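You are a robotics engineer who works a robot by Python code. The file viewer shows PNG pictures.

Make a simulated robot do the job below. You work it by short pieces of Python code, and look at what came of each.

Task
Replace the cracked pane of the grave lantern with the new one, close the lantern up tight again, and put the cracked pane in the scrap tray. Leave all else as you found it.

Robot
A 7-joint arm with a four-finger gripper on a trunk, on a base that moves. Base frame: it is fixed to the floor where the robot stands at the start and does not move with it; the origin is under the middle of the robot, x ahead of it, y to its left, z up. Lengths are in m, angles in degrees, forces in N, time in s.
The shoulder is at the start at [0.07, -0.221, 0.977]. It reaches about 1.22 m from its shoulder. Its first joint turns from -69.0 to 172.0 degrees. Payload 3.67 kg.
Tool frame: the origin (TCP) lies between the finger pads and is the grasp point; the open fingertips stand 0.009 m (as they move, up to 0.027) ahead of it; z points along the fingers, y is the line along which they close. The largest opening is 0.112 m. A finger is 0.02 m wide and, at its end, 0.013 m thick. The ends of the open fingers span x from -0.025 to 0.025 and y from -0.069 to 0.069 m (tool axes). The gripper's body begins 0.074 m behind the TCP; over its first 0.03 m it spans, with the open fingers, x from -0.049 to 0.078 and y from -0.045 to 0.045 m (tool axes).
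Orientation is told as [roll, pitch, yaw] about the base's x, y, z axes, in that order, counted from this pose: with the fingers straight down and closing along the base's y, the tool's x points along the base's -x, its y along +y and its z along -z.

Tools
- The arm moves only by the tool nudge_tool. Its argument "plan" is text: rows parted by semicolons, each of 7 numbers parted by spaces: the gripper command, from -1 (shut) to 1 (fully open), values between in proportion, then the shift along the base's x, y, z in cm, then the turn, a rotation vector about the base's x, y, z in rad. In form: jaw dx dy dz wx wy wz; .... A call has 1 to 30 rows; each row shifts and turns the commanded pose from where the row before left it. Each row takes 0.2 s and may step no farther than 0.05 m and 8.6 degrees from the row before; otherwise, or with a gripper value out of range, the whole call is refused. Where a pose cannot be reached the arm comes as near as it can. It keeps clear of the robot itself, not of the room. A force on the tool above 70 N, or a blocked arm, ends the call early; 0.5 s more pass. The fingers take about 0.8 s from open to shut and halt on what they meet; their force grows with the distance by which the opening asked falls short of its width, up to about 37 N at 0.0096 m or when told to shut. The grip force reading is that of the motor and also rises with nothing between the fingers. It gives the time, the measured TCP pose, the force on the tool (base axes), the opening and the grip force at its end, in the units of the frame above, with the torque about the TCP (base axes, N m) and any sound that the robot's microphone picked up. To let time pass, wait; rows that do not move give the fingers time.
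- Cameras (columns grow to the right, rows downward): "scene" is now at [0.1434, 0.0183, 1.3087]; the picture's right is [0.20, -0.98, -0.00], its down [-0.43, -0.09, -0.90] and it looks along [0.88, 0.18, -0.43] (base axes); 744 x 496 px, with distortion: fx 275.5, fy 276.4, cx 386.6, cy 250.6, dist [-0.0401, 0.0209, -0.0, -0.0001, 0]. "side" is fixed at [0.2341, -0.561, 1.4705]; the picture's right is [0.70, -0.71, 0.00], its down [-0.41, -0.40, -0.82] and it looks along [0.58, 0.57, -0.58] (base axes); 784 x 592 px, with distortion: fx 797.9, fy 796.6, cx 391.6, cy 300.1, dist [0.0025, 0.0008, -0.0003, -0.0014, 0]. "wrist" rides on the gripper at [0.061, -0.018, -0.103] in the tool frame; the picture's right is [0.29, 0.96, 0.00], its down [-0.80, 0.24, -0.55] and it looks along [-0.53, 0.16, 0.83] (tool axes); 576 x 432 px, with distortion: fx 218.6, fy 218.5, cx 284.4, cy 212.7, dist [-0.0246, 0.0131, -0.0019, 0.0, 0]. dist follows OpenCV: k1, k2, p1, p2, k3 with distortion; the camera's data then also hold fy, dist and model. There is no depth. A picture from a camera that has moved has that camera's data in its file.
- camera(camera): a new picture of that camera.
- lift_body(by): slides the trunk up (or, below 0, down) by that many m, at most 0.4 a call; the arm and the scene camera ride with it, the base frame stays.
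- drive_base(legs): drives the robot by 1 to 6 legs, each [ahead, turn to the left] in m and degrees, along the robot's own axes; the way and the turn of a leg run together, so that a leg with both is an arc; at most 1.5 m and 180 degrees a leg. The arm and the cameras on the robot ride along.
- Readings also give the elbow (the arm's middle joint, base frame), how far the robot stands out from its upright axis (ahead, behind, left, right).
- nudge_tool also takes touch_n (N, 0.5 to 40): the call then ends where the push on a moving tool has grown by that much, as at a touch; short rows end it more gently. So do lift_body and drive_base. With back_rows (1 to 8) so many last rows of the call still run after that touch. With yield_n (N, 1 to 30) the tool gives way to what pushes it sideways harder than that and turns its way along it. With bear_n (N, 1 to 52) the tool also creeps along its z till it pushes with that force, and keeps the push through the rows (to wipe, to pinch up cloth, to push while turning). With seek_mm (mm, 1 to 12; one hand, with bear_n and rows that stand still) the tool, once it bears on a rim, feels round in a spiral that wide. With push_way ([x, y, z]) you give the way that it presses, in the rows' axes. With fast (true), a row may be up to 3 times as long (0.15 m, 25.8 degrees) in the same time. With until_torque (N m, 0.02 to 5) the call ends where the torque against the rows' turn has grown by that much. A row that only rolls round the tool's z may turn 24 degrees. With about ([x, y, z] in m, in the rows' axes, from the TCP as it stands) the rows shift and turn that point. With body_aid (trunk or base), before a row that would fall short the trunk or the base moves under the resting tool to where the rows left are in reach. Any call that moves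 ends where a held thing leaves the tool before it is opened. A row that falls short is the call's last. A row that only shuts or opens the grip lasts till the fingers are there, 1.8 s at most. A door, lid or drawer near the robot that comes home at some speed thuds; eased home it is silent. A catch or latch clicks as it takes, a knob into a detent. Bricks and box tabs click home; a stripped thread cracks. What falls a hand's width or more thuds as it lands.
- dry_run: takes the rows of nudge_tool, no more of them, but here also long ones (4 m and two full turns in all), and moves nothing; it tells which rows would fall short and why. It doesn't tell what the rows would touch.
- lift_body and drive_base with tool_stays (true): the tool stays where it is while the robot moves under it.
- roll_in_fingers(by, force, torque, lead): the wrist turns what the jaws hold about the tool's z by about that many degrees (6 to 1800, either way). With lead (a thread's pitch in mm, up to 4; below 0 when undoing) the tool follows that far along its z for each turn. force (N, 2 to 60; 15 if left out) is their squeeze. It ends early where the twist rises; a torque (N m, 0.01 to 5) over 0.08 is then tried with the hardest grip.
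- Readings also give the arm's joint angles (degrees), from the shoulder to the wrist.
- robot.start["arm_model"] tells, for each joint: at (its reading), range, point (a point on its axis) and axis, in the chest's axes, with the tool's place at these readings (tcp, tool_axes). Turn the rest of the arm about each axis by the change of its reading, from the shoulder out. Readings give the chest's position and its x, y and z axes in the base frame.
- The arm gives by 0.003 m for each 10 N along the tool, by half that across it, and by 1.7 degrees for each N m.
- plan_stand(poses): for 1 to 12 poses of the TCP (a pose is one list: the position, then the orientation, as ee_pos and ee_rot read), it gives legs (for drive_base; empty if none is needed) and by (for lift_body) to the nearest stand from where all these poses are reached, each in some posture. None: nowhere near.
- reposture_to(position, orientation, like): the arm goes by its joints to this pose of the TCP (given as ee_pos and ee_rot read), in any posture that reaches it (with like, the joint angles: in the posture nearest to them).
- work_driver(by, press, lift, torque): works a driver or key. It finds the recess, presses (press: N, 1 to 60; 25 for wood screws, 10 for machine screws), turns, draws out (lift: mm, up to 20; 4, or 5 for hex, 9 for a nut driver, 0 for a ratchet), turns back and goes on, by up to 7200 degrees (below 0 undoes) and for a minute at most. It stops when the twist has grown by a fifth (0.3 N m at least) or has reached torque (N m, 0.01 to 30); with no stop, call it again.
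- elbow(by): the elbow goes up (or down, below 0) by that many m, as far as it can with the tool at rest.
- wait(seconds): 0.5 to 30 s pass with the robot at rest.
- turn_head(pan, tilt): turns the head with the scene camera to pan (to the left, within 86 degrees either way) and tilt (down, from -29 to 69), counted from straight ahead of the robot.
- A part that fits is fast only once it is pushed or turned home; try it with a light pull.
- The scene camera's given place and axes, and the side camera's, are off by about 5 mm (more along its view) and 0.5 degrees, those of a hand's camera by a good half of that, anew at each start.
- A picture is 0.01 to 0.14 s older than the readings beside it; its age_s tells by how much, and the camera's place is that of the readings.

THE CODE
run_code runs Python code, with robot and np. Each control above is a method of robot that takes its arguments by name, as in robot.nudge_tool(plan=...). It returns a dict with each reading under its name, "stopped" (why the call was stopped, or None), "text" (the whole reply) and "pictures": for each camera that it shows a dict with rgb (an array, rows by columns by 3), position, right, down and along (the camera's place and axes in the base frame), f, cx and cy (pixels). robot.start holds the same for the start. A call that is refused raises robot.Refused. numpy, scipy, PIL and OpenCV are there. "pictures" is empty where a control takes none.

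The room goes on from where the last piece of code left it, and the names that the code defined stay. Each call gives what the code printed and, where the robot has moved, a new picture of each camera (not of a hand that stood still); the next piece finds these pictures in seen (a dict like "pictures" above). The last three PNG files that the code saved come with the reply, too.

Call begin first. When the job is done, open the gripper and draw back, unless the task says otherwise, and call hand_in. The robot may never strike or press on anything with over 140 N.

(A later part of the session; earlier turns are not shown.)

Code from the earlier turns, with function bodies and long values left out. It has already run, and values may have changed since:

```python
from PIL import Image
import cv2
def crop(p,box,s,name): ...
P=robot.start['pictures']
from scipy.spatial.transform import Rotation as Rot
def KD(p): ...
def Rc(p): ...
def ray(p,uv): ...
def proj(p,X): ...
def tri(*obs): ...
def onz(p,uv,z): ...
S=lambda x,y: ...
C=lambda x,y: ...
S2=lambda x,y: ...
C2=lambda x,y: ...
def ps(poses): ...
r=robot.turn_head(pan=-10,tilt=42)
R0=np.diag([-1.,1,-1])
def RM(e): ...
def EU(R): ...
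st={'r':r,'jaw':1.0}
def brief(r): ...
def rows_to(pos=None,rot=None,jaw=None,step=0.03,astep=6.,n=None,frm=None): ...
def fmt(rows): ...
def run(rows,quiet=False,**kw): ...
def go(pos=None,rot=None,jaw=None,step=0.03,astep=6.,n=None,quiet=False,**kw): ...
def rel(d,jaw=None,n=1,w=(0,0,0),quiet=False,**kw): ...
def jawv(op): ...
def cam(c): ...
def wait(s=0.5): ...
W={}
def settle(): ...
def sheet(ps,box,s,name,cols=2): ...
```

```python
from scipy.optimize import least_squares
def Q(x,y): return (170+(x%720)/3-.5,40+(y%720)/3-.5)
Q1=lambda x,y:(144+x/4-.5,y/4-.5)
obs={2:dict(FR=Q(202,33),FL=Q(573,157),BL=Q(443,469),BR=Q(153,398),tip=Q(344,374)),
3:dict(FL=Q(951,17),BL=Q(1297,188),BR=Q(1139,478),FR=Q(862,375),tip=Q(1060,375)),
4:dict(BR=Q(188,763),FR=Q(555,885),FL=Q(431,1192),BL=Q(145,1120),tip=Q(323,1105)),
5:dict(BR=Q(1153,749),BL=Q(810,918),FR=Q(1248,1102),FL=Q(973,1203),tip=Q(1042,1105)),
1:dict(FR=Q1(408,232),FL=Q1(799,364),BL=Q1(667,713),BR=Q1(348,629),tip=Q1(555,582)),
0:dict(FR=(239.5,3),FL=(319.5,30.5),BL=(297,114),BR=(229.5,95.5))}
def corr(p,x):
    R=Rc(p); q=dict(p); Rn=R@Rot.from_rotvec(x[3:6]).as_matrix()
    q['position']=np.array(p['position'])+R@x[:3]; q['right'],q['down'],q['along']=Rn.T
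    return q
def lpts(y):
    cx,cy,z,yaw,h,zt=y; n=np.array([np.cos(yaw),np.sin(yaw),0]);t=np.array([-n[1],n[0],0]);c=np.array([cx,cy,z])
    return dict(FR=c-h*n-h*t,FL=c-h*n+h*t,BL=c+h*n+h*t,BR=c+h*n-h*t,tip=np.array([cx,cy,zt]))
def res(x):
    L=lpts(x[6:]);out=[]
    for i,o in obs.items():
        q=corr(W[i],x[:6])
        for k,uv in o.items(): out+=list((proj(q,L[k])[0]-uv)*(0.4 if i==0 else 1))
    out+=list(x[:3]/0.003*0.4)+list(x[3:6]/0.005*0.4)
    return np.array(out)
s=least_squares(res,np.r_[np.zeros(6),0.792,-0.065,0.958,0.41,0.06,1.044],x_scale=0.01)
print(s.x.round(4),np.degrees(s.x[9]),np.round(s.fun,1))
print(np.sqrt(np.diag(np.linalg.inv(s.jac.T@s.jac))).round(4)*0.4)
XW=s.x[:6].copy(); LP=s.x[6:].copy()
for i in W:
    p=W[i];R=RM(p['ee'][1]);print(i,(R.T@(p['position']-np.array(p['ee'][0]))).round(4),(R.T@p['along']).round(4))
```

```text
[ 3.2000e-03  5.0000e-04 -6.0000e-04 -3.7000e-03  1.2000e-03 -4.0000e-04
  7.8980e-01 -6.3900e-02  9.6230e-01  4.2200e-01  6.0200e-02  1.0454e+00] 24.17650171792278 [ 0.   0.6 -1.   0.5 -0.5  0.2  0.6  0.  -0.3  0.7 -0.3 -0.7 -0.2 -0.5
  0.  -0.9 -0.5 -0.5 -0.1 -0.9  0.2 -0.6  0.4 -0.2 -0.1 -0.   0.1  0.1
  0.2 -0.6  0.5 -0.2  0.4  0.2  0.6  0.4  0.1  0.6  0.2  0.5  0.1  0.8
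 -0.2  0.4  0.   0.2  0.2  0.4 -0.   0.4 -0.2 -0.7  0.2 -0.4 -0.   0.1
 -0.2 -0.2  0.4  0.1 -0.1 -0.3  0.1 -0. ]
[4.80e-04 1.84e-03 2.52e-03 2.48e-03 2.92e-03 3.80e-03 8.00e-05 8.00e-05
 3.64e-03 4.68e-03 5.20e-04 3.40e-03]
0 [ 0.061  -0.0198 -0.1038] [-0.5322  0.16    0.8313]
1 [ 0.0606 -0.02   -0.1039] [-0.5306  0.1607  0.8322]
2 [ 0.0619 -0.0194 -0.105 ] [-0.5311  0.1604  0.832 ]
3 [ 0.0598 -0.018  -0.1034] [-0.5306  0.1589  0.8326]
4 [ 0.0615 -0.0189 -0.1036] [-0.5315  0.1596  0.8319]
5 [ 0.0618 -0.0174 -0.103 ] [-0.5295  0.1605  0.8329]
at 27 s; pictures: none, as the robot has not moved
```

```python
st['cmd']=[np.array(st['r']['ee_pos']),RM(st['r']['ee_rot'])]
def rows_to(pos=None,rot=None,jaw=None,step=0.03,astep=6.,n=None):
    p0,Ra=st['cmd']
    d=np.zeros(3) if pos is None else np.array(pos)-p0
    Rb=None if rot is None else (RM(rot) if np.ndim(rot)==1 else rot)
    w=np.zeros(3) if rot is None else Rot.from_matrix(Rb@Ra.T).as_rotvec()
    if n is None: n=int(max(1,np.ceil(np.linalg.norm(d)/step),np.ceil(np.degrees(np.linalg.norm(w))/astep)))
    j=st['jaw'] if jaw is None else jaw
    return [[j,*(d*100/n),*(w/n)]]*n
def sync():
    st['cmd']=[np.array(st['r']['ee_pos']),RM(st['r']['ee_rot'])]
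def run(rows,quiet=False,**kw):
    for i in range(0,len(rows),30):
        ch=rows[i:i+30]
        r=robot.nudge_tool(plan=fmt(ch),**kw); st['r']=r; st['jaw']=ch[-1][0]
        for row in ch:
            st['cmd']=[st['cmd'][0]+np.array(row[1:4])/100,Rot.from_rotvec(row[4:7]).as_matrix()@st['cmd'][1]]
        if r['stopped'] or any(k in kw for k in('bear_n','yield_n')): sync()
        if r['stopped']: break
    if not quiet or r['stopped']: brief(r)
    return r
def go(pos=None,rot=None,jaw=None,step=0.03,astep=6.,n=None,quiet=False,hold=2,**kw):
    rows=rows_to(pos,rot,jaw,step,astep,n)
    return run(rows+[[rows[-1][0],0,0,0,0,0,0]]*hold,quiet,**kw)
YAW=24.2
nn=np.array([np.cos(np.radians(YAW)),np.sin(np.radians(YAW)),0]);tt=np.array([-nn[1],nn[0],0]);zz=np.array([0,0,1.])
C0=np.array([0.7898,-0.0639,0])
def L(a,b,z): return C0+a*nn+b*tt+z*zz
def toL(X): X=np.array(X)-C0; return np.array([X@nn,X@tt,X[2]]).round(4)
def cw():
    p=cam('wrist'); return corr(p,XW)
go(L(0,0,1.13),[0,0,95],quiet=True,hold=0)
go(L(-0.02,0,1.13),[0,0,YAW],quiet=True,hold=0)
print(robot.dry_run(plan=fmt(rows_to(L(-0.06,0,1.10),[0,-40,YAW],n=1)+[[1,0,0,-5,0,0,0]]))['text'])
```

```text
would fall short: row 1, 2 (row 1: joint 1, 4 at its end (1 is at the shoulder); short by 0.003 m and 2.0 degrees; the last pose is in reach with the trunk moved by -0.1 m; with body_aid the robot looks for a place from which the rows are in reach)
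at 33 s; pictures: scene, wrist, side
```

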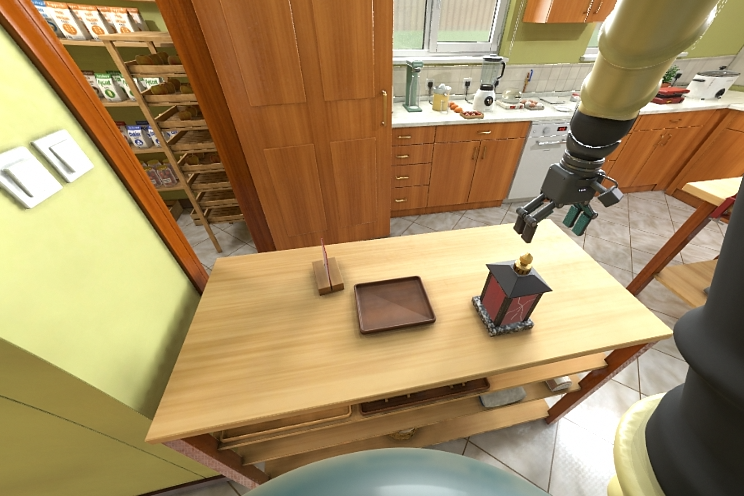

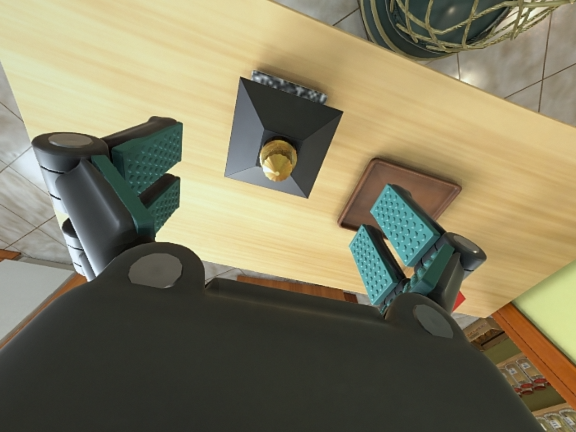

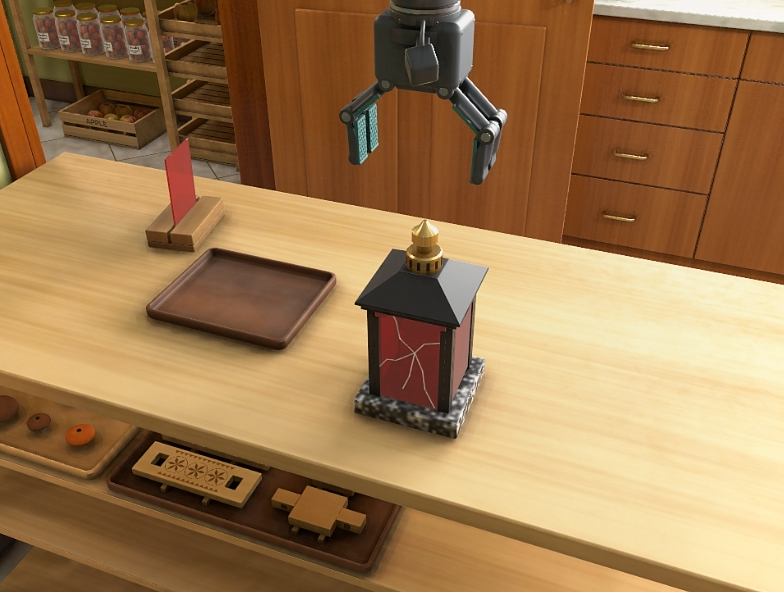

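```python
print(robot.dry_run(plan=fmt(rows_to(L(-0.03,0,1.03),[0,-28,YAW],n=1)))['text'])
go(L(-0.03,0,1.09),[0,-25,YAW],quiet=True,hold=0)
go(L(-0.03,0,1.03))
A1=cw()
crop(A1,(170,60,410,300),4,'a.png')
go(L(-0.10,0,1.03),[0,-12,YAW],quiet=True,hold=0)
go(L(-0.115,0,0.95))
A2=cw()
crop(A2,(150,40,430,320),4,'b.png')
```

```text
would fall short: row 1 (row 1: joint 1 at its end (1 is at the shoulder); short by 0.006 m and 2.0 degrees; another posture of the arm reaches the last pose; with body_aid the robot looks for a place from which the rows are in reach)
t 35.4 pos [0.7628, -0.0771, 1.0309] rot [-0.2, -25.0, 24.1] F [0.4, -0.3, -0.4] T [-0.03, 0.0, -0.03] open 0.112 ff 0.1 stop None
   > mean force: [0.21, -0.08, -0.21]
   > joints allow a turn about the tool's z of: [280.0, -150.0]
t 38.4 pos [0.6844, -0.1092, 0.9525] rot [-0.2, -11.9, 24.3] F [-0.6, 0.4, -0.6] T [-0.03, 0.01, -0.02] open 0.112 ff 0.1 stop None
   > mean force: [-0.03, -0.25, -0.04]
   > joints allow a turn about the tool's z of: [290.0, -210.0]
at 38 s; pictures: scene, wrist, side, a.png, b.png
```

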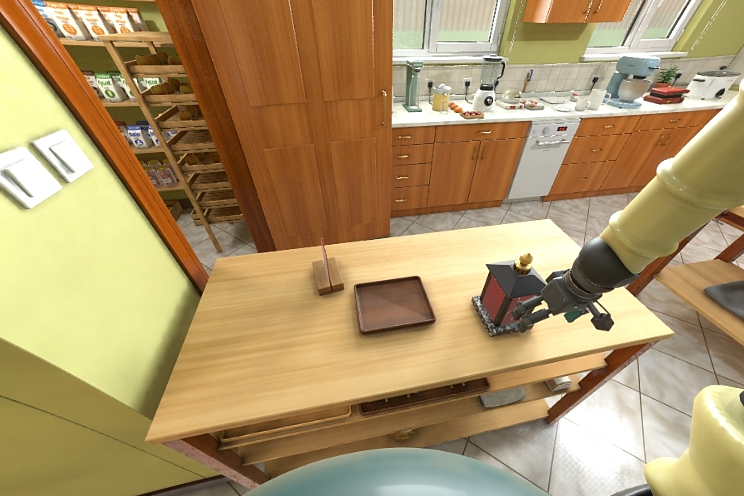

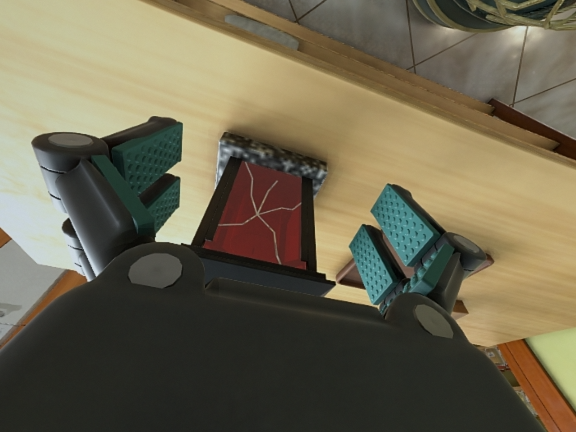

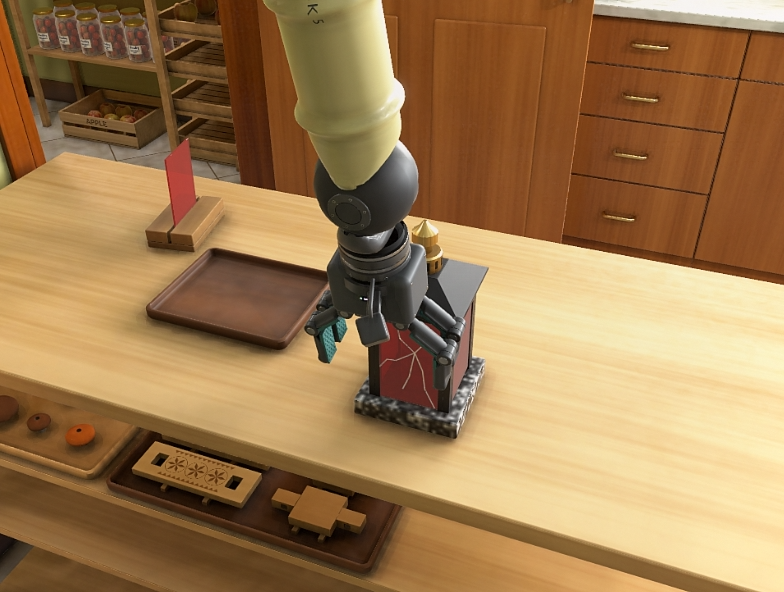

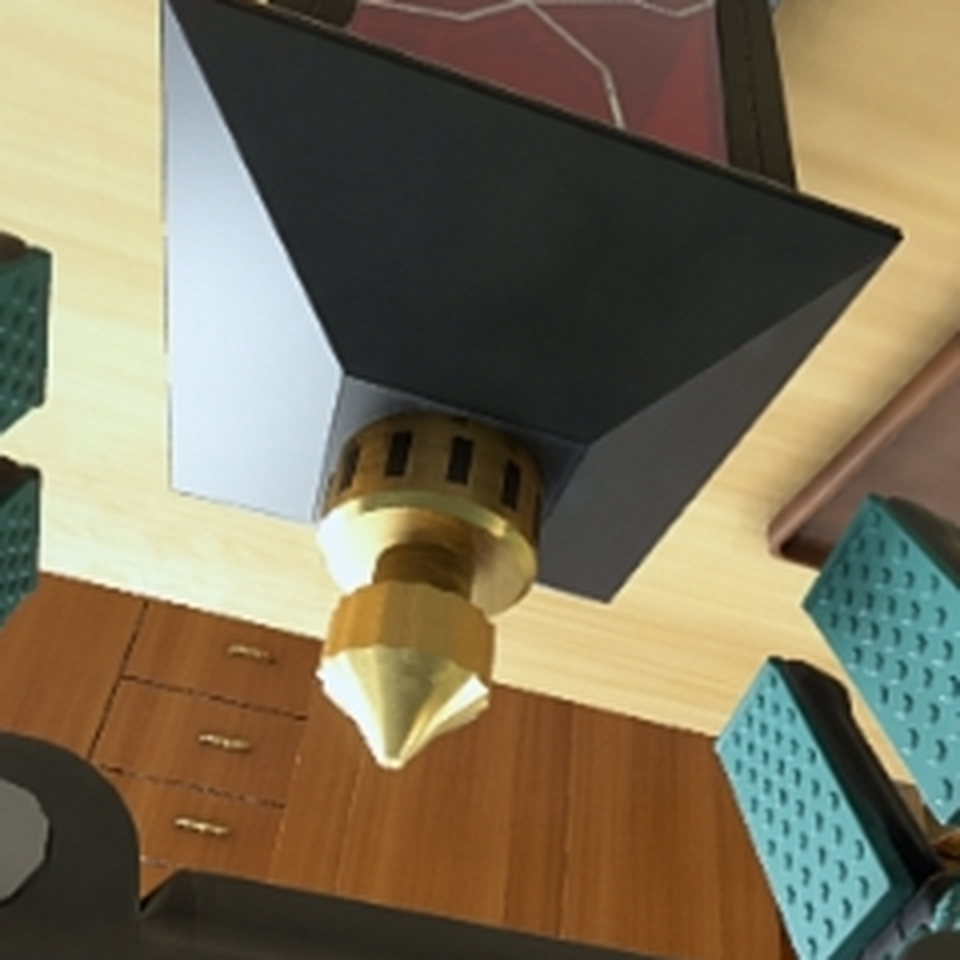

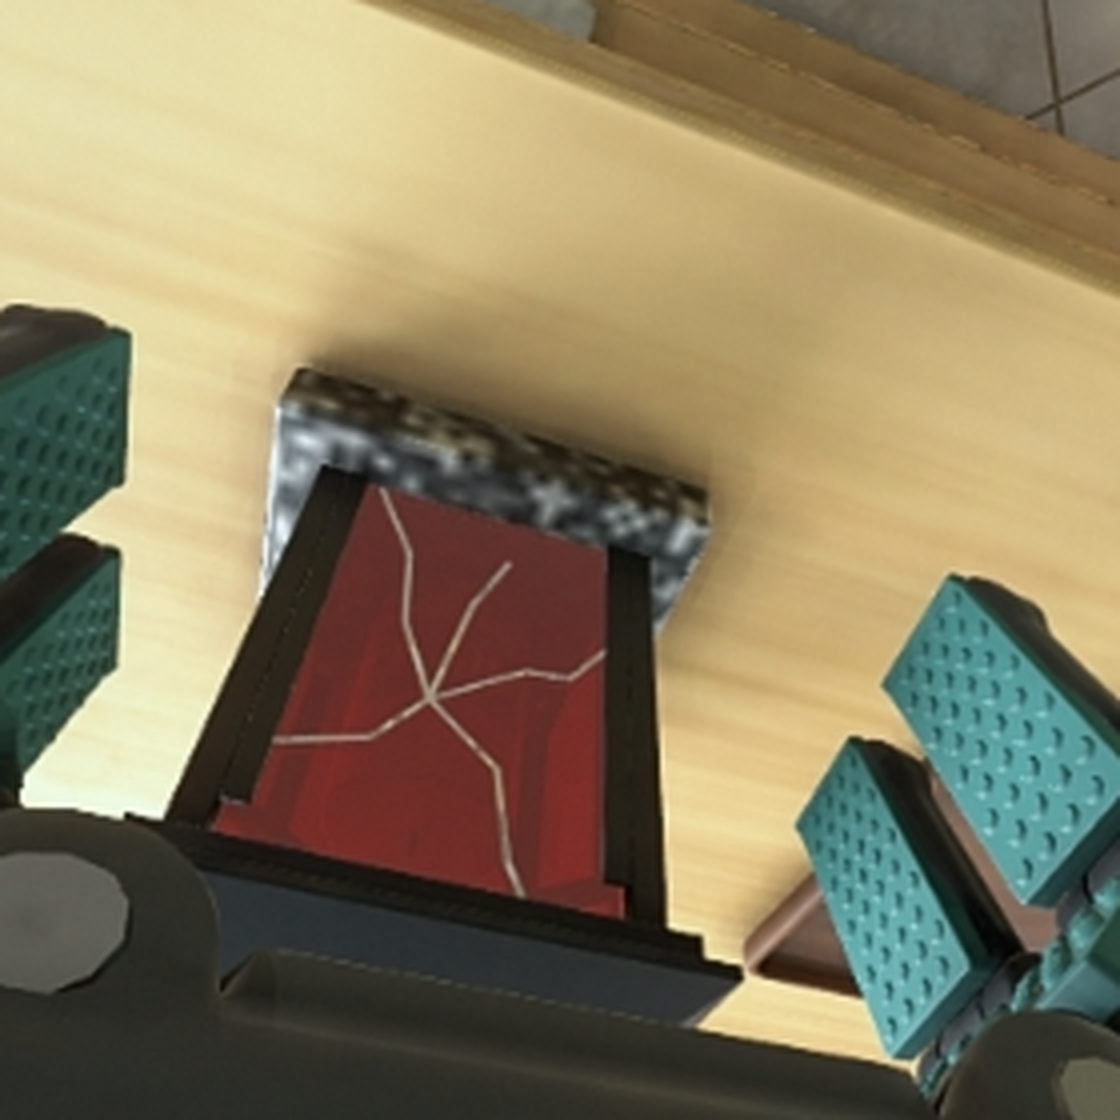

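```python
def uncorr(q,x):
    R=Rc(q)@Rot.from_rotvec(x[3:6]).as_matrix().T; p=dict(q)
    p['position']=np.array(q['position'])-R@x[:3]; p['right'],p['down'],p['along']=R.T; return p
W[6]=uncorr(A1,XW); W[7]=uncorr(A2,XW)
Qa=lambda x,y:(170+x/4-.5,60+y/4-.5)
Qb=lambda x,y:(150+x/4-.5,40+y/4-.5)
obs[6]=dict(FL=Qa(901,234),BL=Qa(610,602),BR=Qa(172,489),tip=Qa(391,763))
obs[7]=dict(FL=Qb(742,979))
s=least_squares(res,np.r_[XW,LP],x_scale=0.01)
print(s.x.round(4),np.degrees(s.x[9]),np.round(s.fun,1))
print(np.sqrt(np.diag(np.linalg.inv(s.jac.T@s.jac))).round(4)*0.4)
XW=s.x[:6].copy(); LP=s.x[6:].copy()
A1=corr(W[6],XW);A2=corr(W[7],XW)
# side camera
Ls=lpts(LP)
so=dict(tip=S(381,79),FL=S(100,413),FR=S(519,501),BL=S(251,197),BR=S(635,269))
def res2(x):
    q=corr(P['side'],x); return np.r_[np.concatenate([proj(q,Ls[k])[0]-uv for k,uv in so.items()]),x[:3]/0.005*.4,x[3:]/0.009*.4]
s2=least_squares(res2,np.zeros(6),x_scale=0.01);XS=s2.x;print(XS.round(4),s2.fun.round(1))
SD=corr(P['side'],XS)
def onplane(p,uv,X0,nv):
    o,d=ray(p,uv); return o+d*((np.array(X0)-o)@nv)/(d@nv)
for n,a,b in [('crack',(339,613),(432,697)),('baseFL bot',(99,852),(708,492)),('baseFR bot',(505,955),(300,367)),('post FR bot',(476,850),(324,464)),('post FL bot',(160,777),(650,558)),('lip L top',(194,469),(605,881)),('lip R top',(442,527),(250,803)),('lip L bot',(200,785),(609,546)),('lip R bot',(431,840),(368,481))]:
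    X,e=tri((SD,S(*a)),(A2,Qb(*b)));print(n,toL(X),e)
def overlay(p,polys,box,s,name):
    im=np.array(Image.fromarray(p['rgb']).crop(box).resize((int((box[2]-box[0])*s),int((box[3]-box[1])*s)),Image.LANCZOS))
    for X in polys:
        uv=(proj(p,X)+.5-box[:2])*s
        cv2.polylines(im,[np.round(uv*16).astype(np.int32)],False,(0,255,0),1,cv2.LINE_AA,4)
    Image.fromarray(im).save(name)
def circ(r,z,c=None):
    c=LP[:2] if c is None else c
    a=np.linspace(0,2*np.pi,40);return np.c_[c[0]+r*np.cos(a),c[1]+r*np.sin(a),0*a+z]
overlay(A1,[circ(0.014,1.029),circ(0.014,1.018),circ(0.019,1.006),circ(0.019,0.99)],(230,140,320,260),9,'a.png')
```

```text
[ 3.5000e-03 -7.0000e-04  4.5000e-03  1.0000e-04 -1.0000e-03  2.2000e-03
  7.8980e-01 -6.4000e-02  9.6060e-01  4.1910e-01  5.9300e-02  1.0435e+00] 24.01029759896561 [ 0.   0.5 -1.1  0.4 -0.4  0.2  0.5  0.  -0.4  0.6 -0.3 -0.7 -0.2 -0.6
  0.1 -0.8 -0.5 -0.5 -0.2 -0.9  0.2 -0.6  0.4 -0.4 -0.  -0.   0.1  0.1
  0.1 -0.6  0.4 -0.3  0.4  0.2  0.7  0.4  0.1  0.7  0.1  0.6  0.2  1.1
 -0.5  0.4 -0.   0.1  0.3  0.4 -0.1  0.3 -0.2 -0.6 -0.1 -0.4 -0.1 -0.1
 -0.2 -0.3  0.6  0.5 -0.2  0.1  0.  -0.1 -0.1 -0.  -0.  -0.3  0.5 -0.1
  0.6  0.  -0.1  0.2]
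[4.00e-04 5.60e-04 6.00e-04 1.52e-03 2.20e-03 2.04e-03 8.00e-05 8.00e-05
 5.20e-04 2.76e-03 1.20e-04 6.40e-04]
[ 0.0002  0.0029  0.0057 -0.0006 -0.0033  0.0061] [-0.   0.4  0.  -0.3  0.1 -0.  -0.  -0.1 -0.1 -0.   0.   0.2  0.5 -0.
 -0.1  0.3]
crack [-0.0461 -0.0055  0.8979] [0.0, 0.0]
baseFL bot [-0.0602  0.0652  0.7963] [0.0, 0.0]
baseFR bot [-0.0629 -0.0629  0.7987] [0.0001, 0.0001]
post FR bot [-0.0492 -0.0489  0.8233] [0.0004, 0.0004]
post FL bot [-0.0456  0.0507  0.8188] [0.0001, 0.0001]
lip L top [-0.0444  0.038   0.9363] [0.0001, 0.0001]
lip R top [-0.0492 -0.0355  0.9388] [0.0004, 0.0004]
lip L bot [-0.0478  0.0368  0.8216] [0.0001, 0.0001]
lip R bot [-0.0483 -0.0356  0.8231] [0.0004, 0.0004]
at 38 s; pictures: a.png
```

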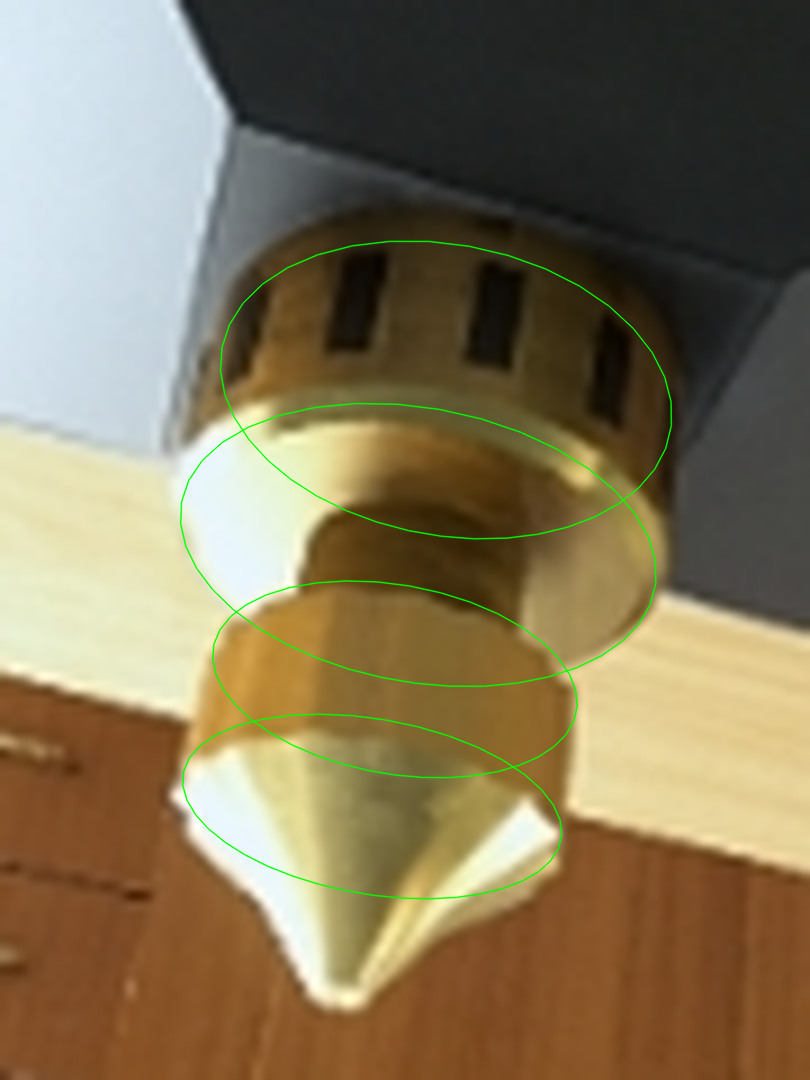

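```python
YAW=24.0
nn=np.array([np.cos(np.radians(YAW)),np.sin(np.radians(YAW)),0]);tt=np.array([-nn[1],nn[0],0]);C0=np.array([0.7898,-0.0640,0])
go(L(-0.125,0,1.0),quiet=True,hold=0)
go(L(-0.11,0,1.10),[0,0,YAW],quiet=True,hold=0)
go(L(0,0,1.10),[0,0,YAW],jaw=jawv(0.04),hold=4)
print(st['r']['joint angles'])
def cs(): return corr(cam('side'),XS)
a=cs();b=cw()
p=np.array(st['r']['ee_pos']);R=RM(st['r']['ee_rot'])
def rect(y,z,p=p,R=R): return [p+R@np.array(v) for v in[(-.025,y,z),(.025,y,z),(.025,y,z-.03),(-.025,y,z-.03),(-.025,y,z)]]
overlay(a,[rect(.02,.025),rect(-.02,.025)],(350,110,510,290),5,'a.png')
overlay(b,[rect(.02,.025),rect(-.02,.025)],(170,80,410,300),4,'b.png')
```

```text
t 43.0 pos [0.7889, -0.0643, 1.1004] rot [-0.3, 0.0, 24.1] F [0.0, -0.1, 0.1] T [-0.02, -0.03, 0.02] open 0.0393 ff 0.0 stop None
   > mean force: [0.41, 0.1, 0.04]
   > joints allow a turn about the tool's z of: [0.0, -170.0]
[151.4, -14.3, -39.3, 121.8, 37.9, -49.5, -60.7]
at 43 s; pictures: scene, wrist, side, a.png, b.png
```

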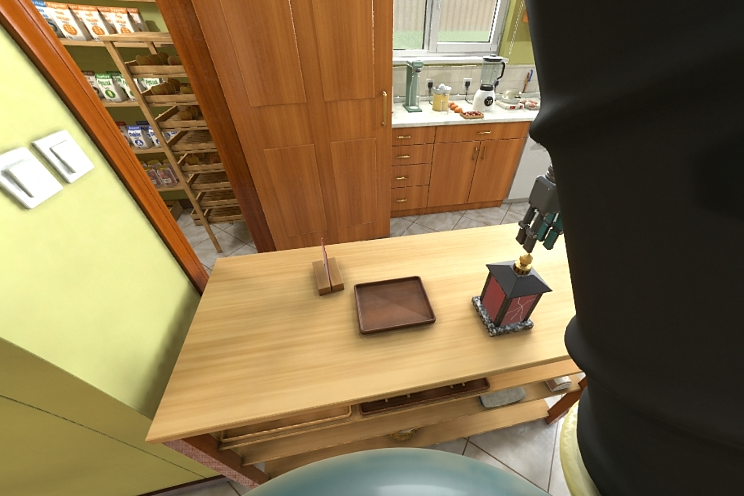

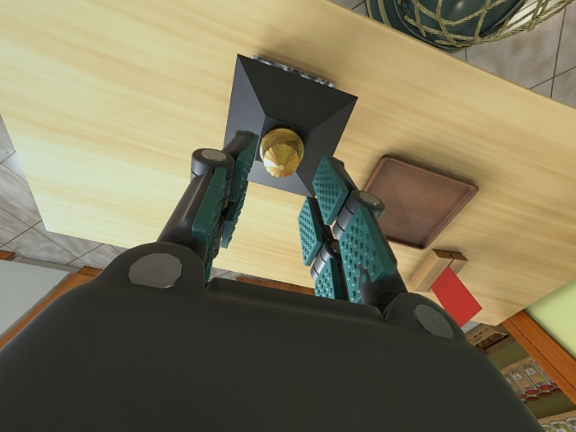

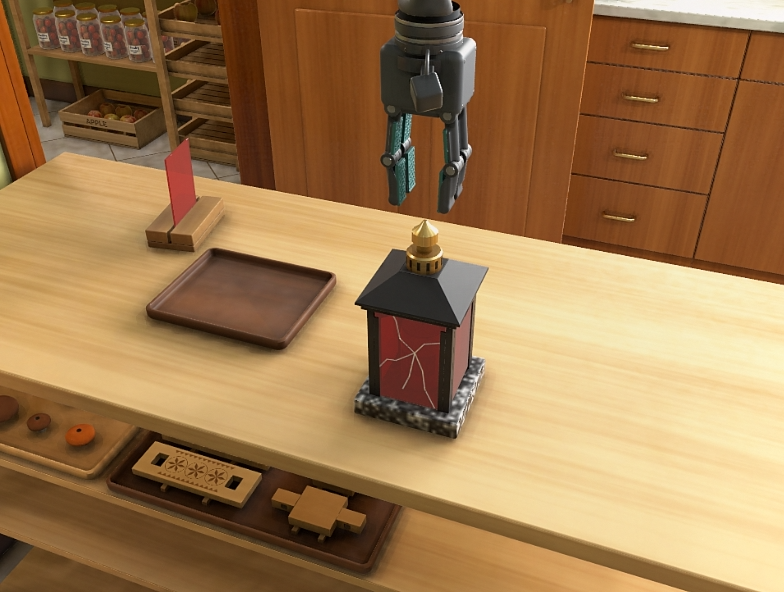

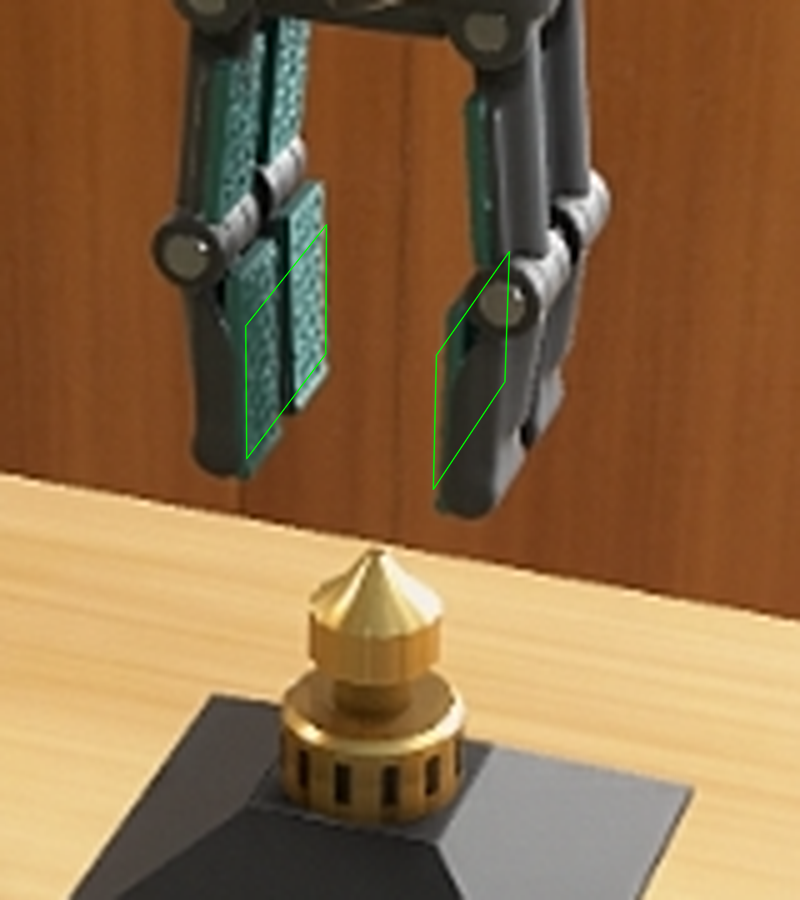

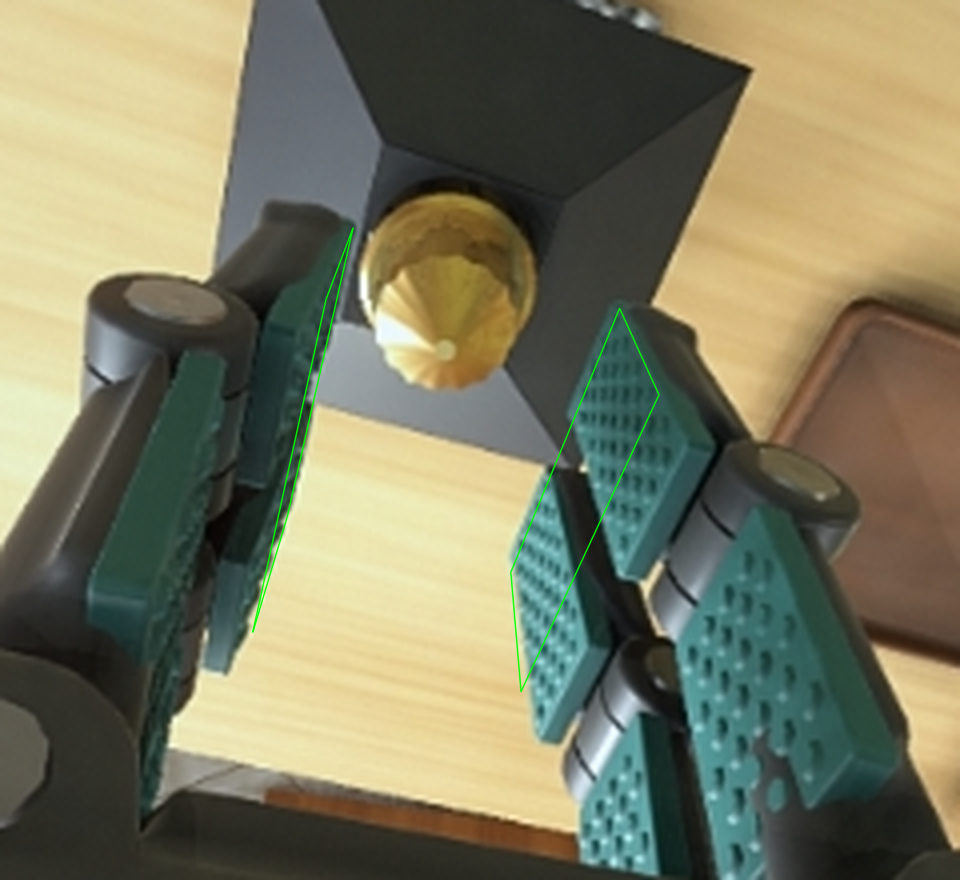

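```python
r=robot.reposture_to(position=list(L(0,0,1.10)),orientation=[0,0,YAW],like=[165,25,-10,121,-28,-45,0]); st['r']=r; brief(r); print(r['joint angles'])
st['cmd']=[L(0,0,1.10),RM([0,0,YAW])]
def fine(pos,rot=None,it=2,tol=0.0004,**kw):
    for i in range(it):
        e=np.array(pos)-np.array(st['r']['ee_pos'])
        w=np.zeros(3) if rot is None else Rot.from_matrix((RM(rot) if np.ndim(rot)==1 else rot)@RM(st['r']['ee_rot']).T).as_rotvec()
        if np.linalg.norm(e)<tol and np.degrees(np.linalg.norm(w))<0.2: break
        run([[st['jaw'],*(e*100),*w]]+[[st['jaw'],0,0,0,0,0,0]]*2,quiet=True,**kw)
    print('fine',toL(st['r']['ee_pos']),st['r']['ee_rot'],st['r']['ft_force'])
go(L(0,0,1.06),step=0.015); fine(L(0,0,1.06),[0,0,YAW])
go(L(0,0,1.039),step=0.007,touch_n=6); fine(L(0,0,1.039),[0,0,YAW])
a=cs();crop(a,(350,150,510,330),5,'a.png')
```

```text
t 45.9 pos [0.791, -0.0636, 1.0987] rot [-0.1, 0.0, 24.0] F [0.5, -0.7, 0.5] T [0.01, 0.0, -0.04] open 0.0393 ff 0.0 stop None
[168.5, 20.3, -14.4, 121.7, -23.9, -44.0, -3.1]
t 47.2 pos [0.7898, -0.0651, 1.0593] rot [0.0, -0.1, 24.0] F [0.0, -0.3, 0.3] T [-0.02, -0.05, 0.01] open 0.0393 ff 0.1 stop None
   > mean force: [-0.1, 0.09, -0.33]
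   > joints allow a turn about the tool's z of: [170.0, -210.0]
fine [1.0000e-04 4.0000e-04 1.0602e+00] [0.0, -0.1, 24.0] [0.4, 0.3, 0.2]
t 49.9 pos [0.7891, -0.0639, 1.0391] rot [0.0, -0.1, 23.9] F [0.4, -0.5, 0.1] T [0.0, 0.01, 0.04] open 0.0393 ff 0.1 stop None
   > mean force: [0.02, -0.14, 0.48]
   > joints allow a turn about the tool's z of: [180.0, -210.0]
fine [-8.0000e-04 -8.0000e-04  1.0389e+00] [0.0, 0.1, 23.9] [-0.4, 0.4, -0.2]
at 52 s; pictures: scene, wrist, side, a.png
```

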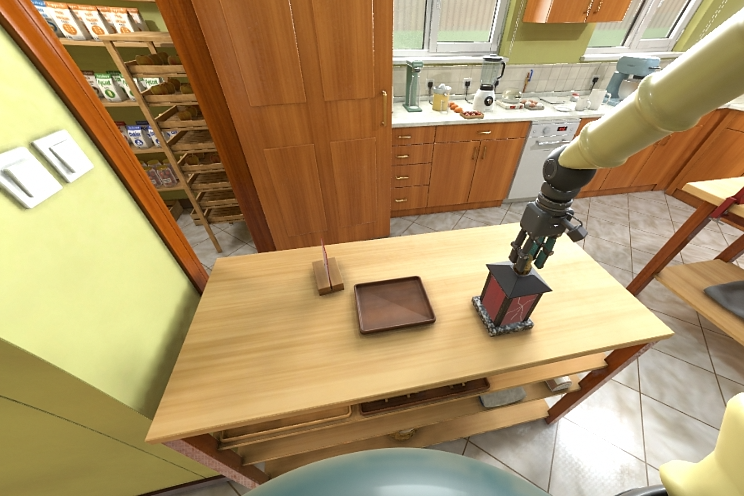

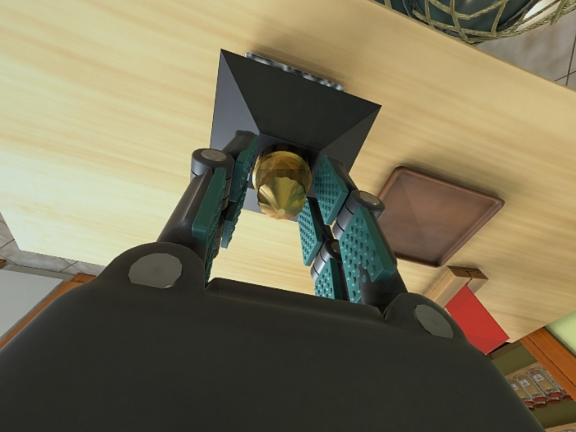

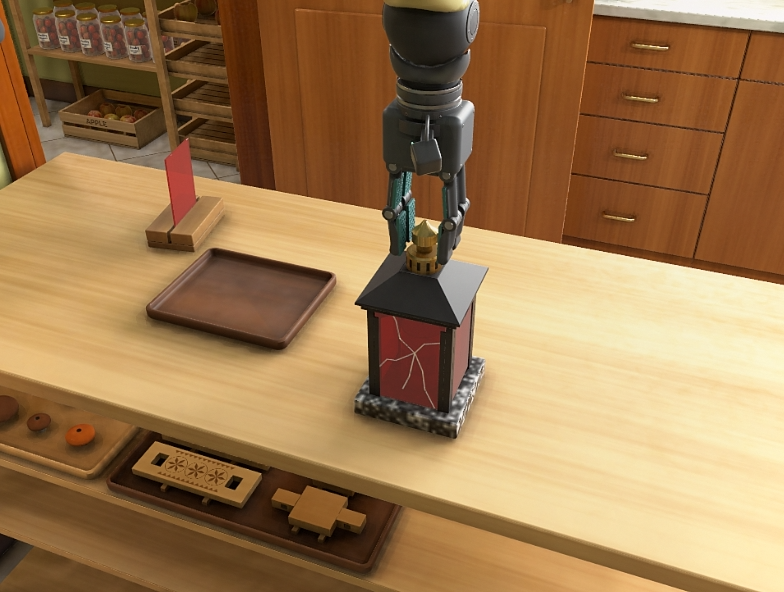

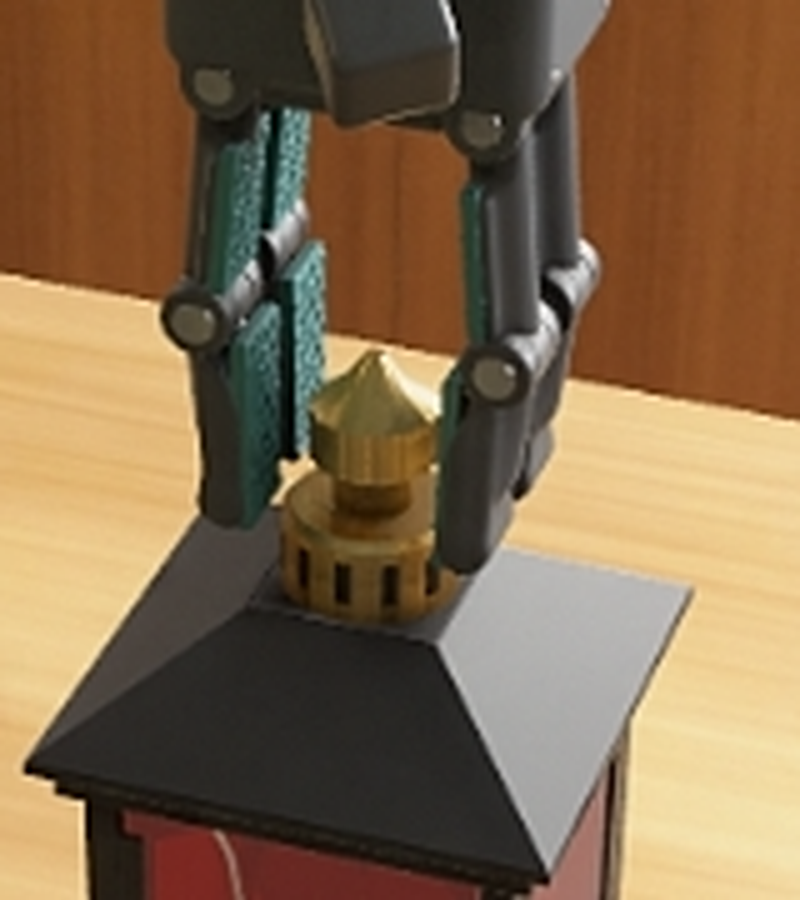

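```python
run([[jawv(0.020),0,0,0,0,0,0]]*4)
for i in range(3):
    r=rel([0,0,0],w=(0,0,np.radians(8)),n=4,until_torque=0.35)
    if r['stopped']: break
a=cs();crop(a,(330,170,530,450),3.5,'a.png')
```

```text
t 52.7 pos [0.7903, -0.0639, 1.0402] rot [0.3, 0.0, 23.8] F [-0.7, 3.0, -0.4] T [0.09, 0.02, 0.0] open 0.0257 ff 15.6 stop None
   > mean force: [-0.87, 1.88, -0.05]
   > joints allow a turn about the tool's z of: [180.0, -210.0]
t 53.8 pos [0.7905, -0.064, 1.0403] rot [0.1, 0.0, 31.9] F [-1.8, 7.0, 0.5] T [0.05, 0.03, -0.12] open 0.0257 ff 15.5 stop None
   > joints allow a turn about the tool's z of: [190.0, -200.0]
t 54.8 pos [0.7904, -0.064, 1.0403] rot [0.0, 0.0, 39.9] F [1.6, 3.4, 0.0] T [-0.01, 0.0, -0.08] open 0.0257 ff 15.2 stop None
   > joints allow a turn about the tool's z of: [200.0, -190.0]
t 55.9 pos [0.7905, -0.064, 1.0403] rot [-0.1, 0.0, 48.0] F [-0.4, 2.5, 0.4] T [0.04, -0.01, -0.04] open 0.0257 ff 15.6 stop None
   > joints allow a turn about the tool's z of: [210.0, -180.0]
at 56 s; pictures: scene, wrist, side, a.png
```

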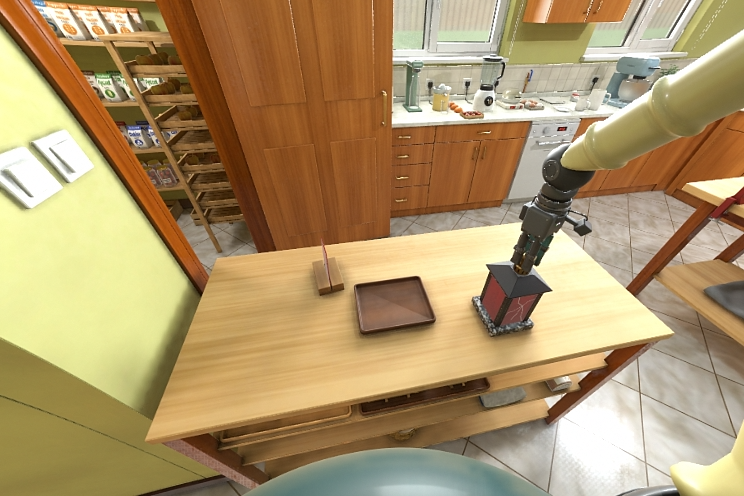

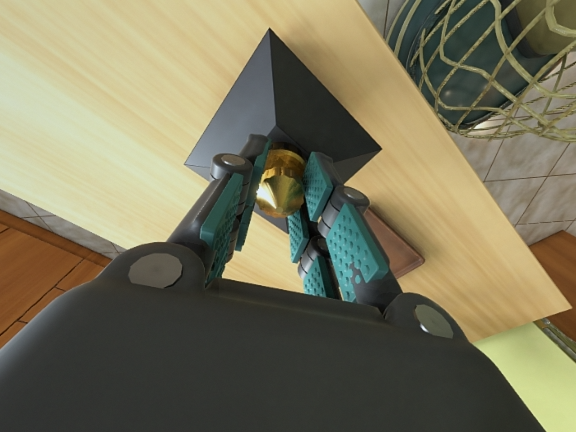

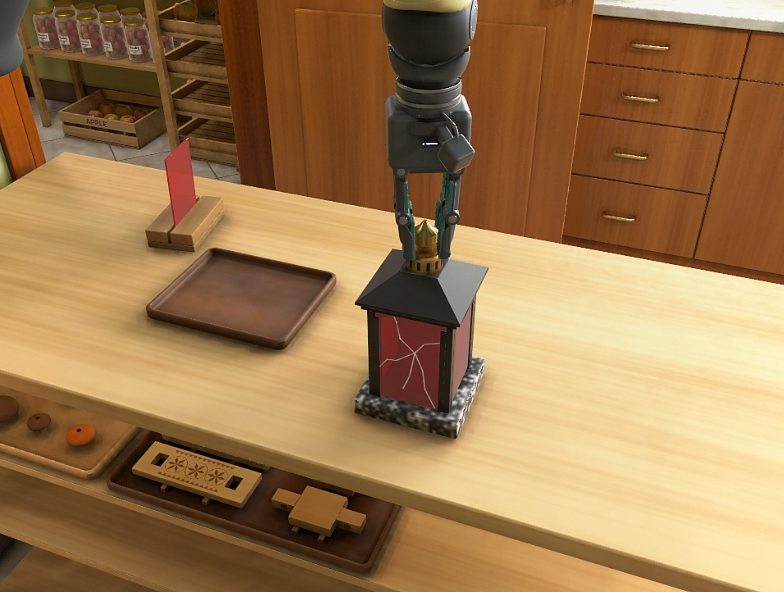

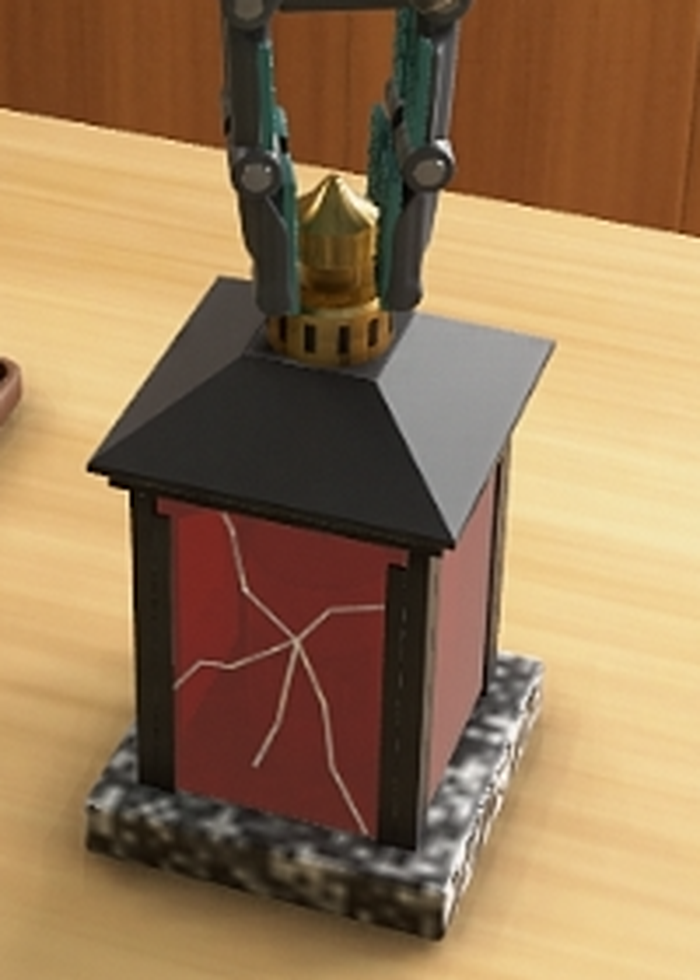

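```python
rel([0,0.0004,0],quiet=True)
r=robot.roll_in_fingers(by=-360,force=15,lead=-1.5); st['r']=r; print(r['text'])
a=cs();crop(a,(380,190,470,290),9,'a.png')
```

```text
t: 88.7
ee_pos: [0.7902, -0.0632, 1.0422]
ee_rot: [-0.2, 0.3, 48.8]
ft_force: [-0.9, -0.1, -0.7]
mean force: [-0.48, 0.35, 0.19]
wrist_torque: [0.02, 0.02, 0.01]
opening: 0.0387
finger_force: 0.1
joint angles: [162.0, 17.2, -16.8, 123.3, -18.3, -35.6, -33.5]
elbow: [0.4924, -0.1335, 1.637]
trunk travel left (down, up): [-0.624, 0.216]
robot x, y, heading: [0.1094, 0.1301, 22.0]
stands out: [0.62, 0.28, 0.3, 0.502]
chest position: [0.1091, 0.1279, 1.1749]
chest axes: [[0.9269, 0.3754, -0.0001], [-0.3754, 0.9269, 0.0005], [0.0003, -0.0004, 1.0]]
head pan, tilt: [-10.0, 41.9]
fingers rolled: -360.0
strokes: 4
at 89 s; pictures: scene, wrist, side, a.png
```

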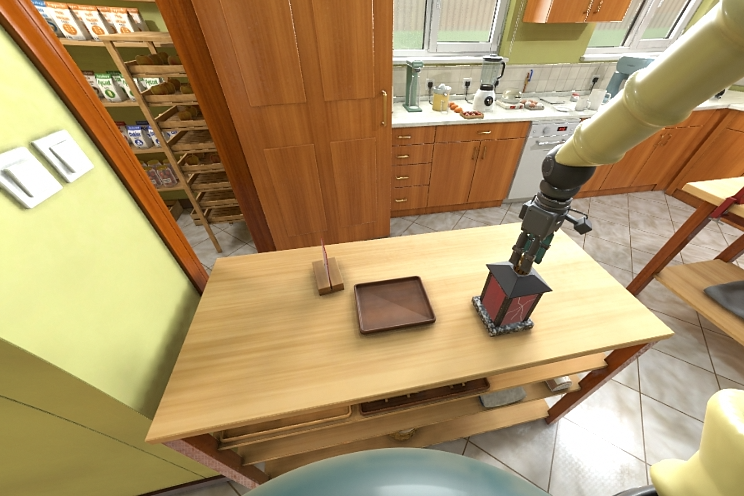

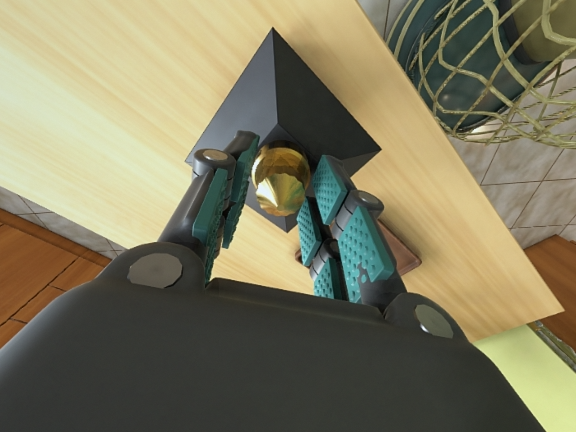

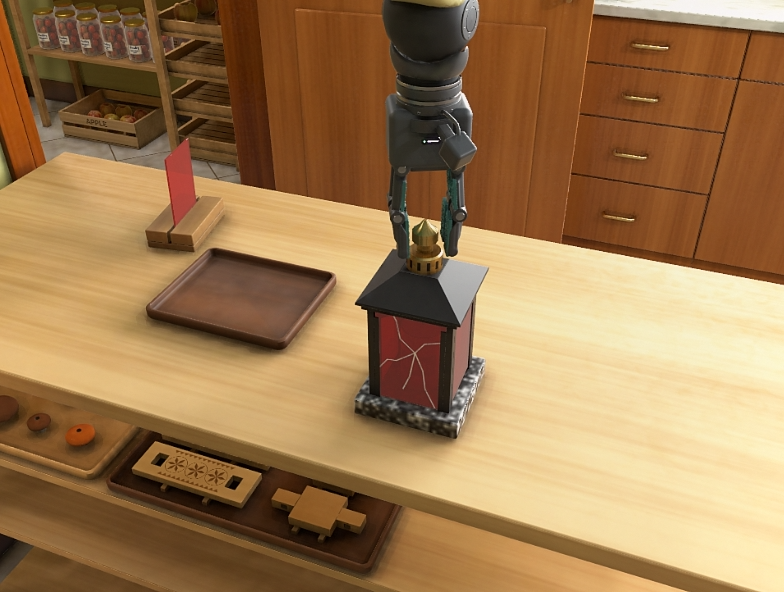

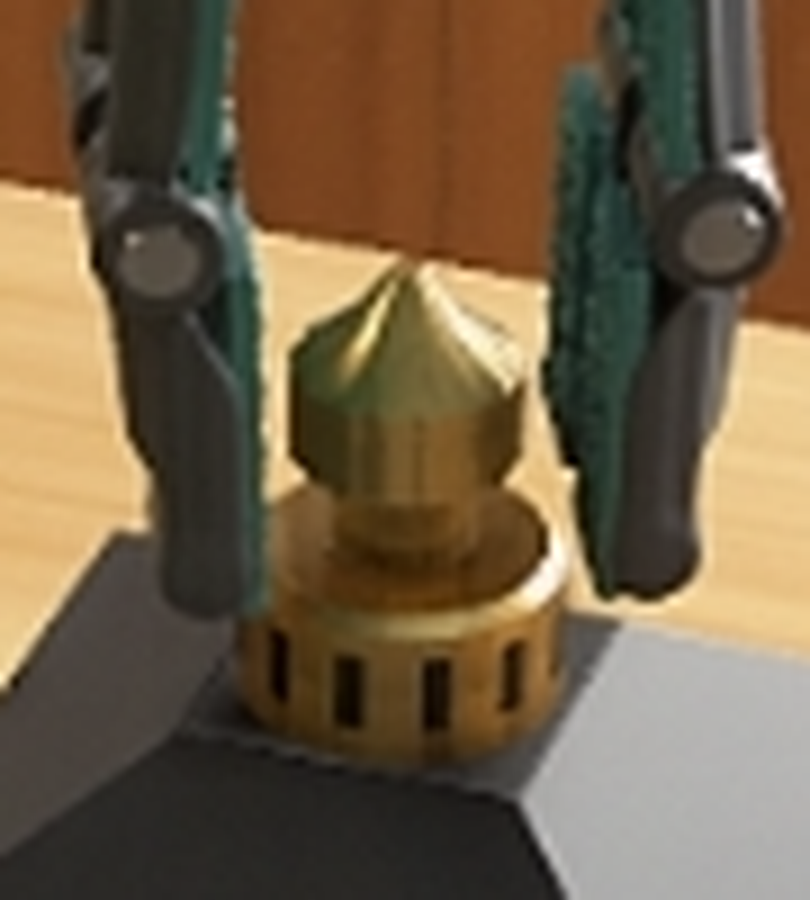

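```python
sheet([P['side'],a],(400,210,450,280),12,'a.png')
print(proj(SD,L(0,0,1.03)),proj(SD,L(0,0,1.04)))
```

```text
[[424.50746813 230.65552661]] [[424.66550489 222.54493456]]
at 89 s; pictures: a.png
```

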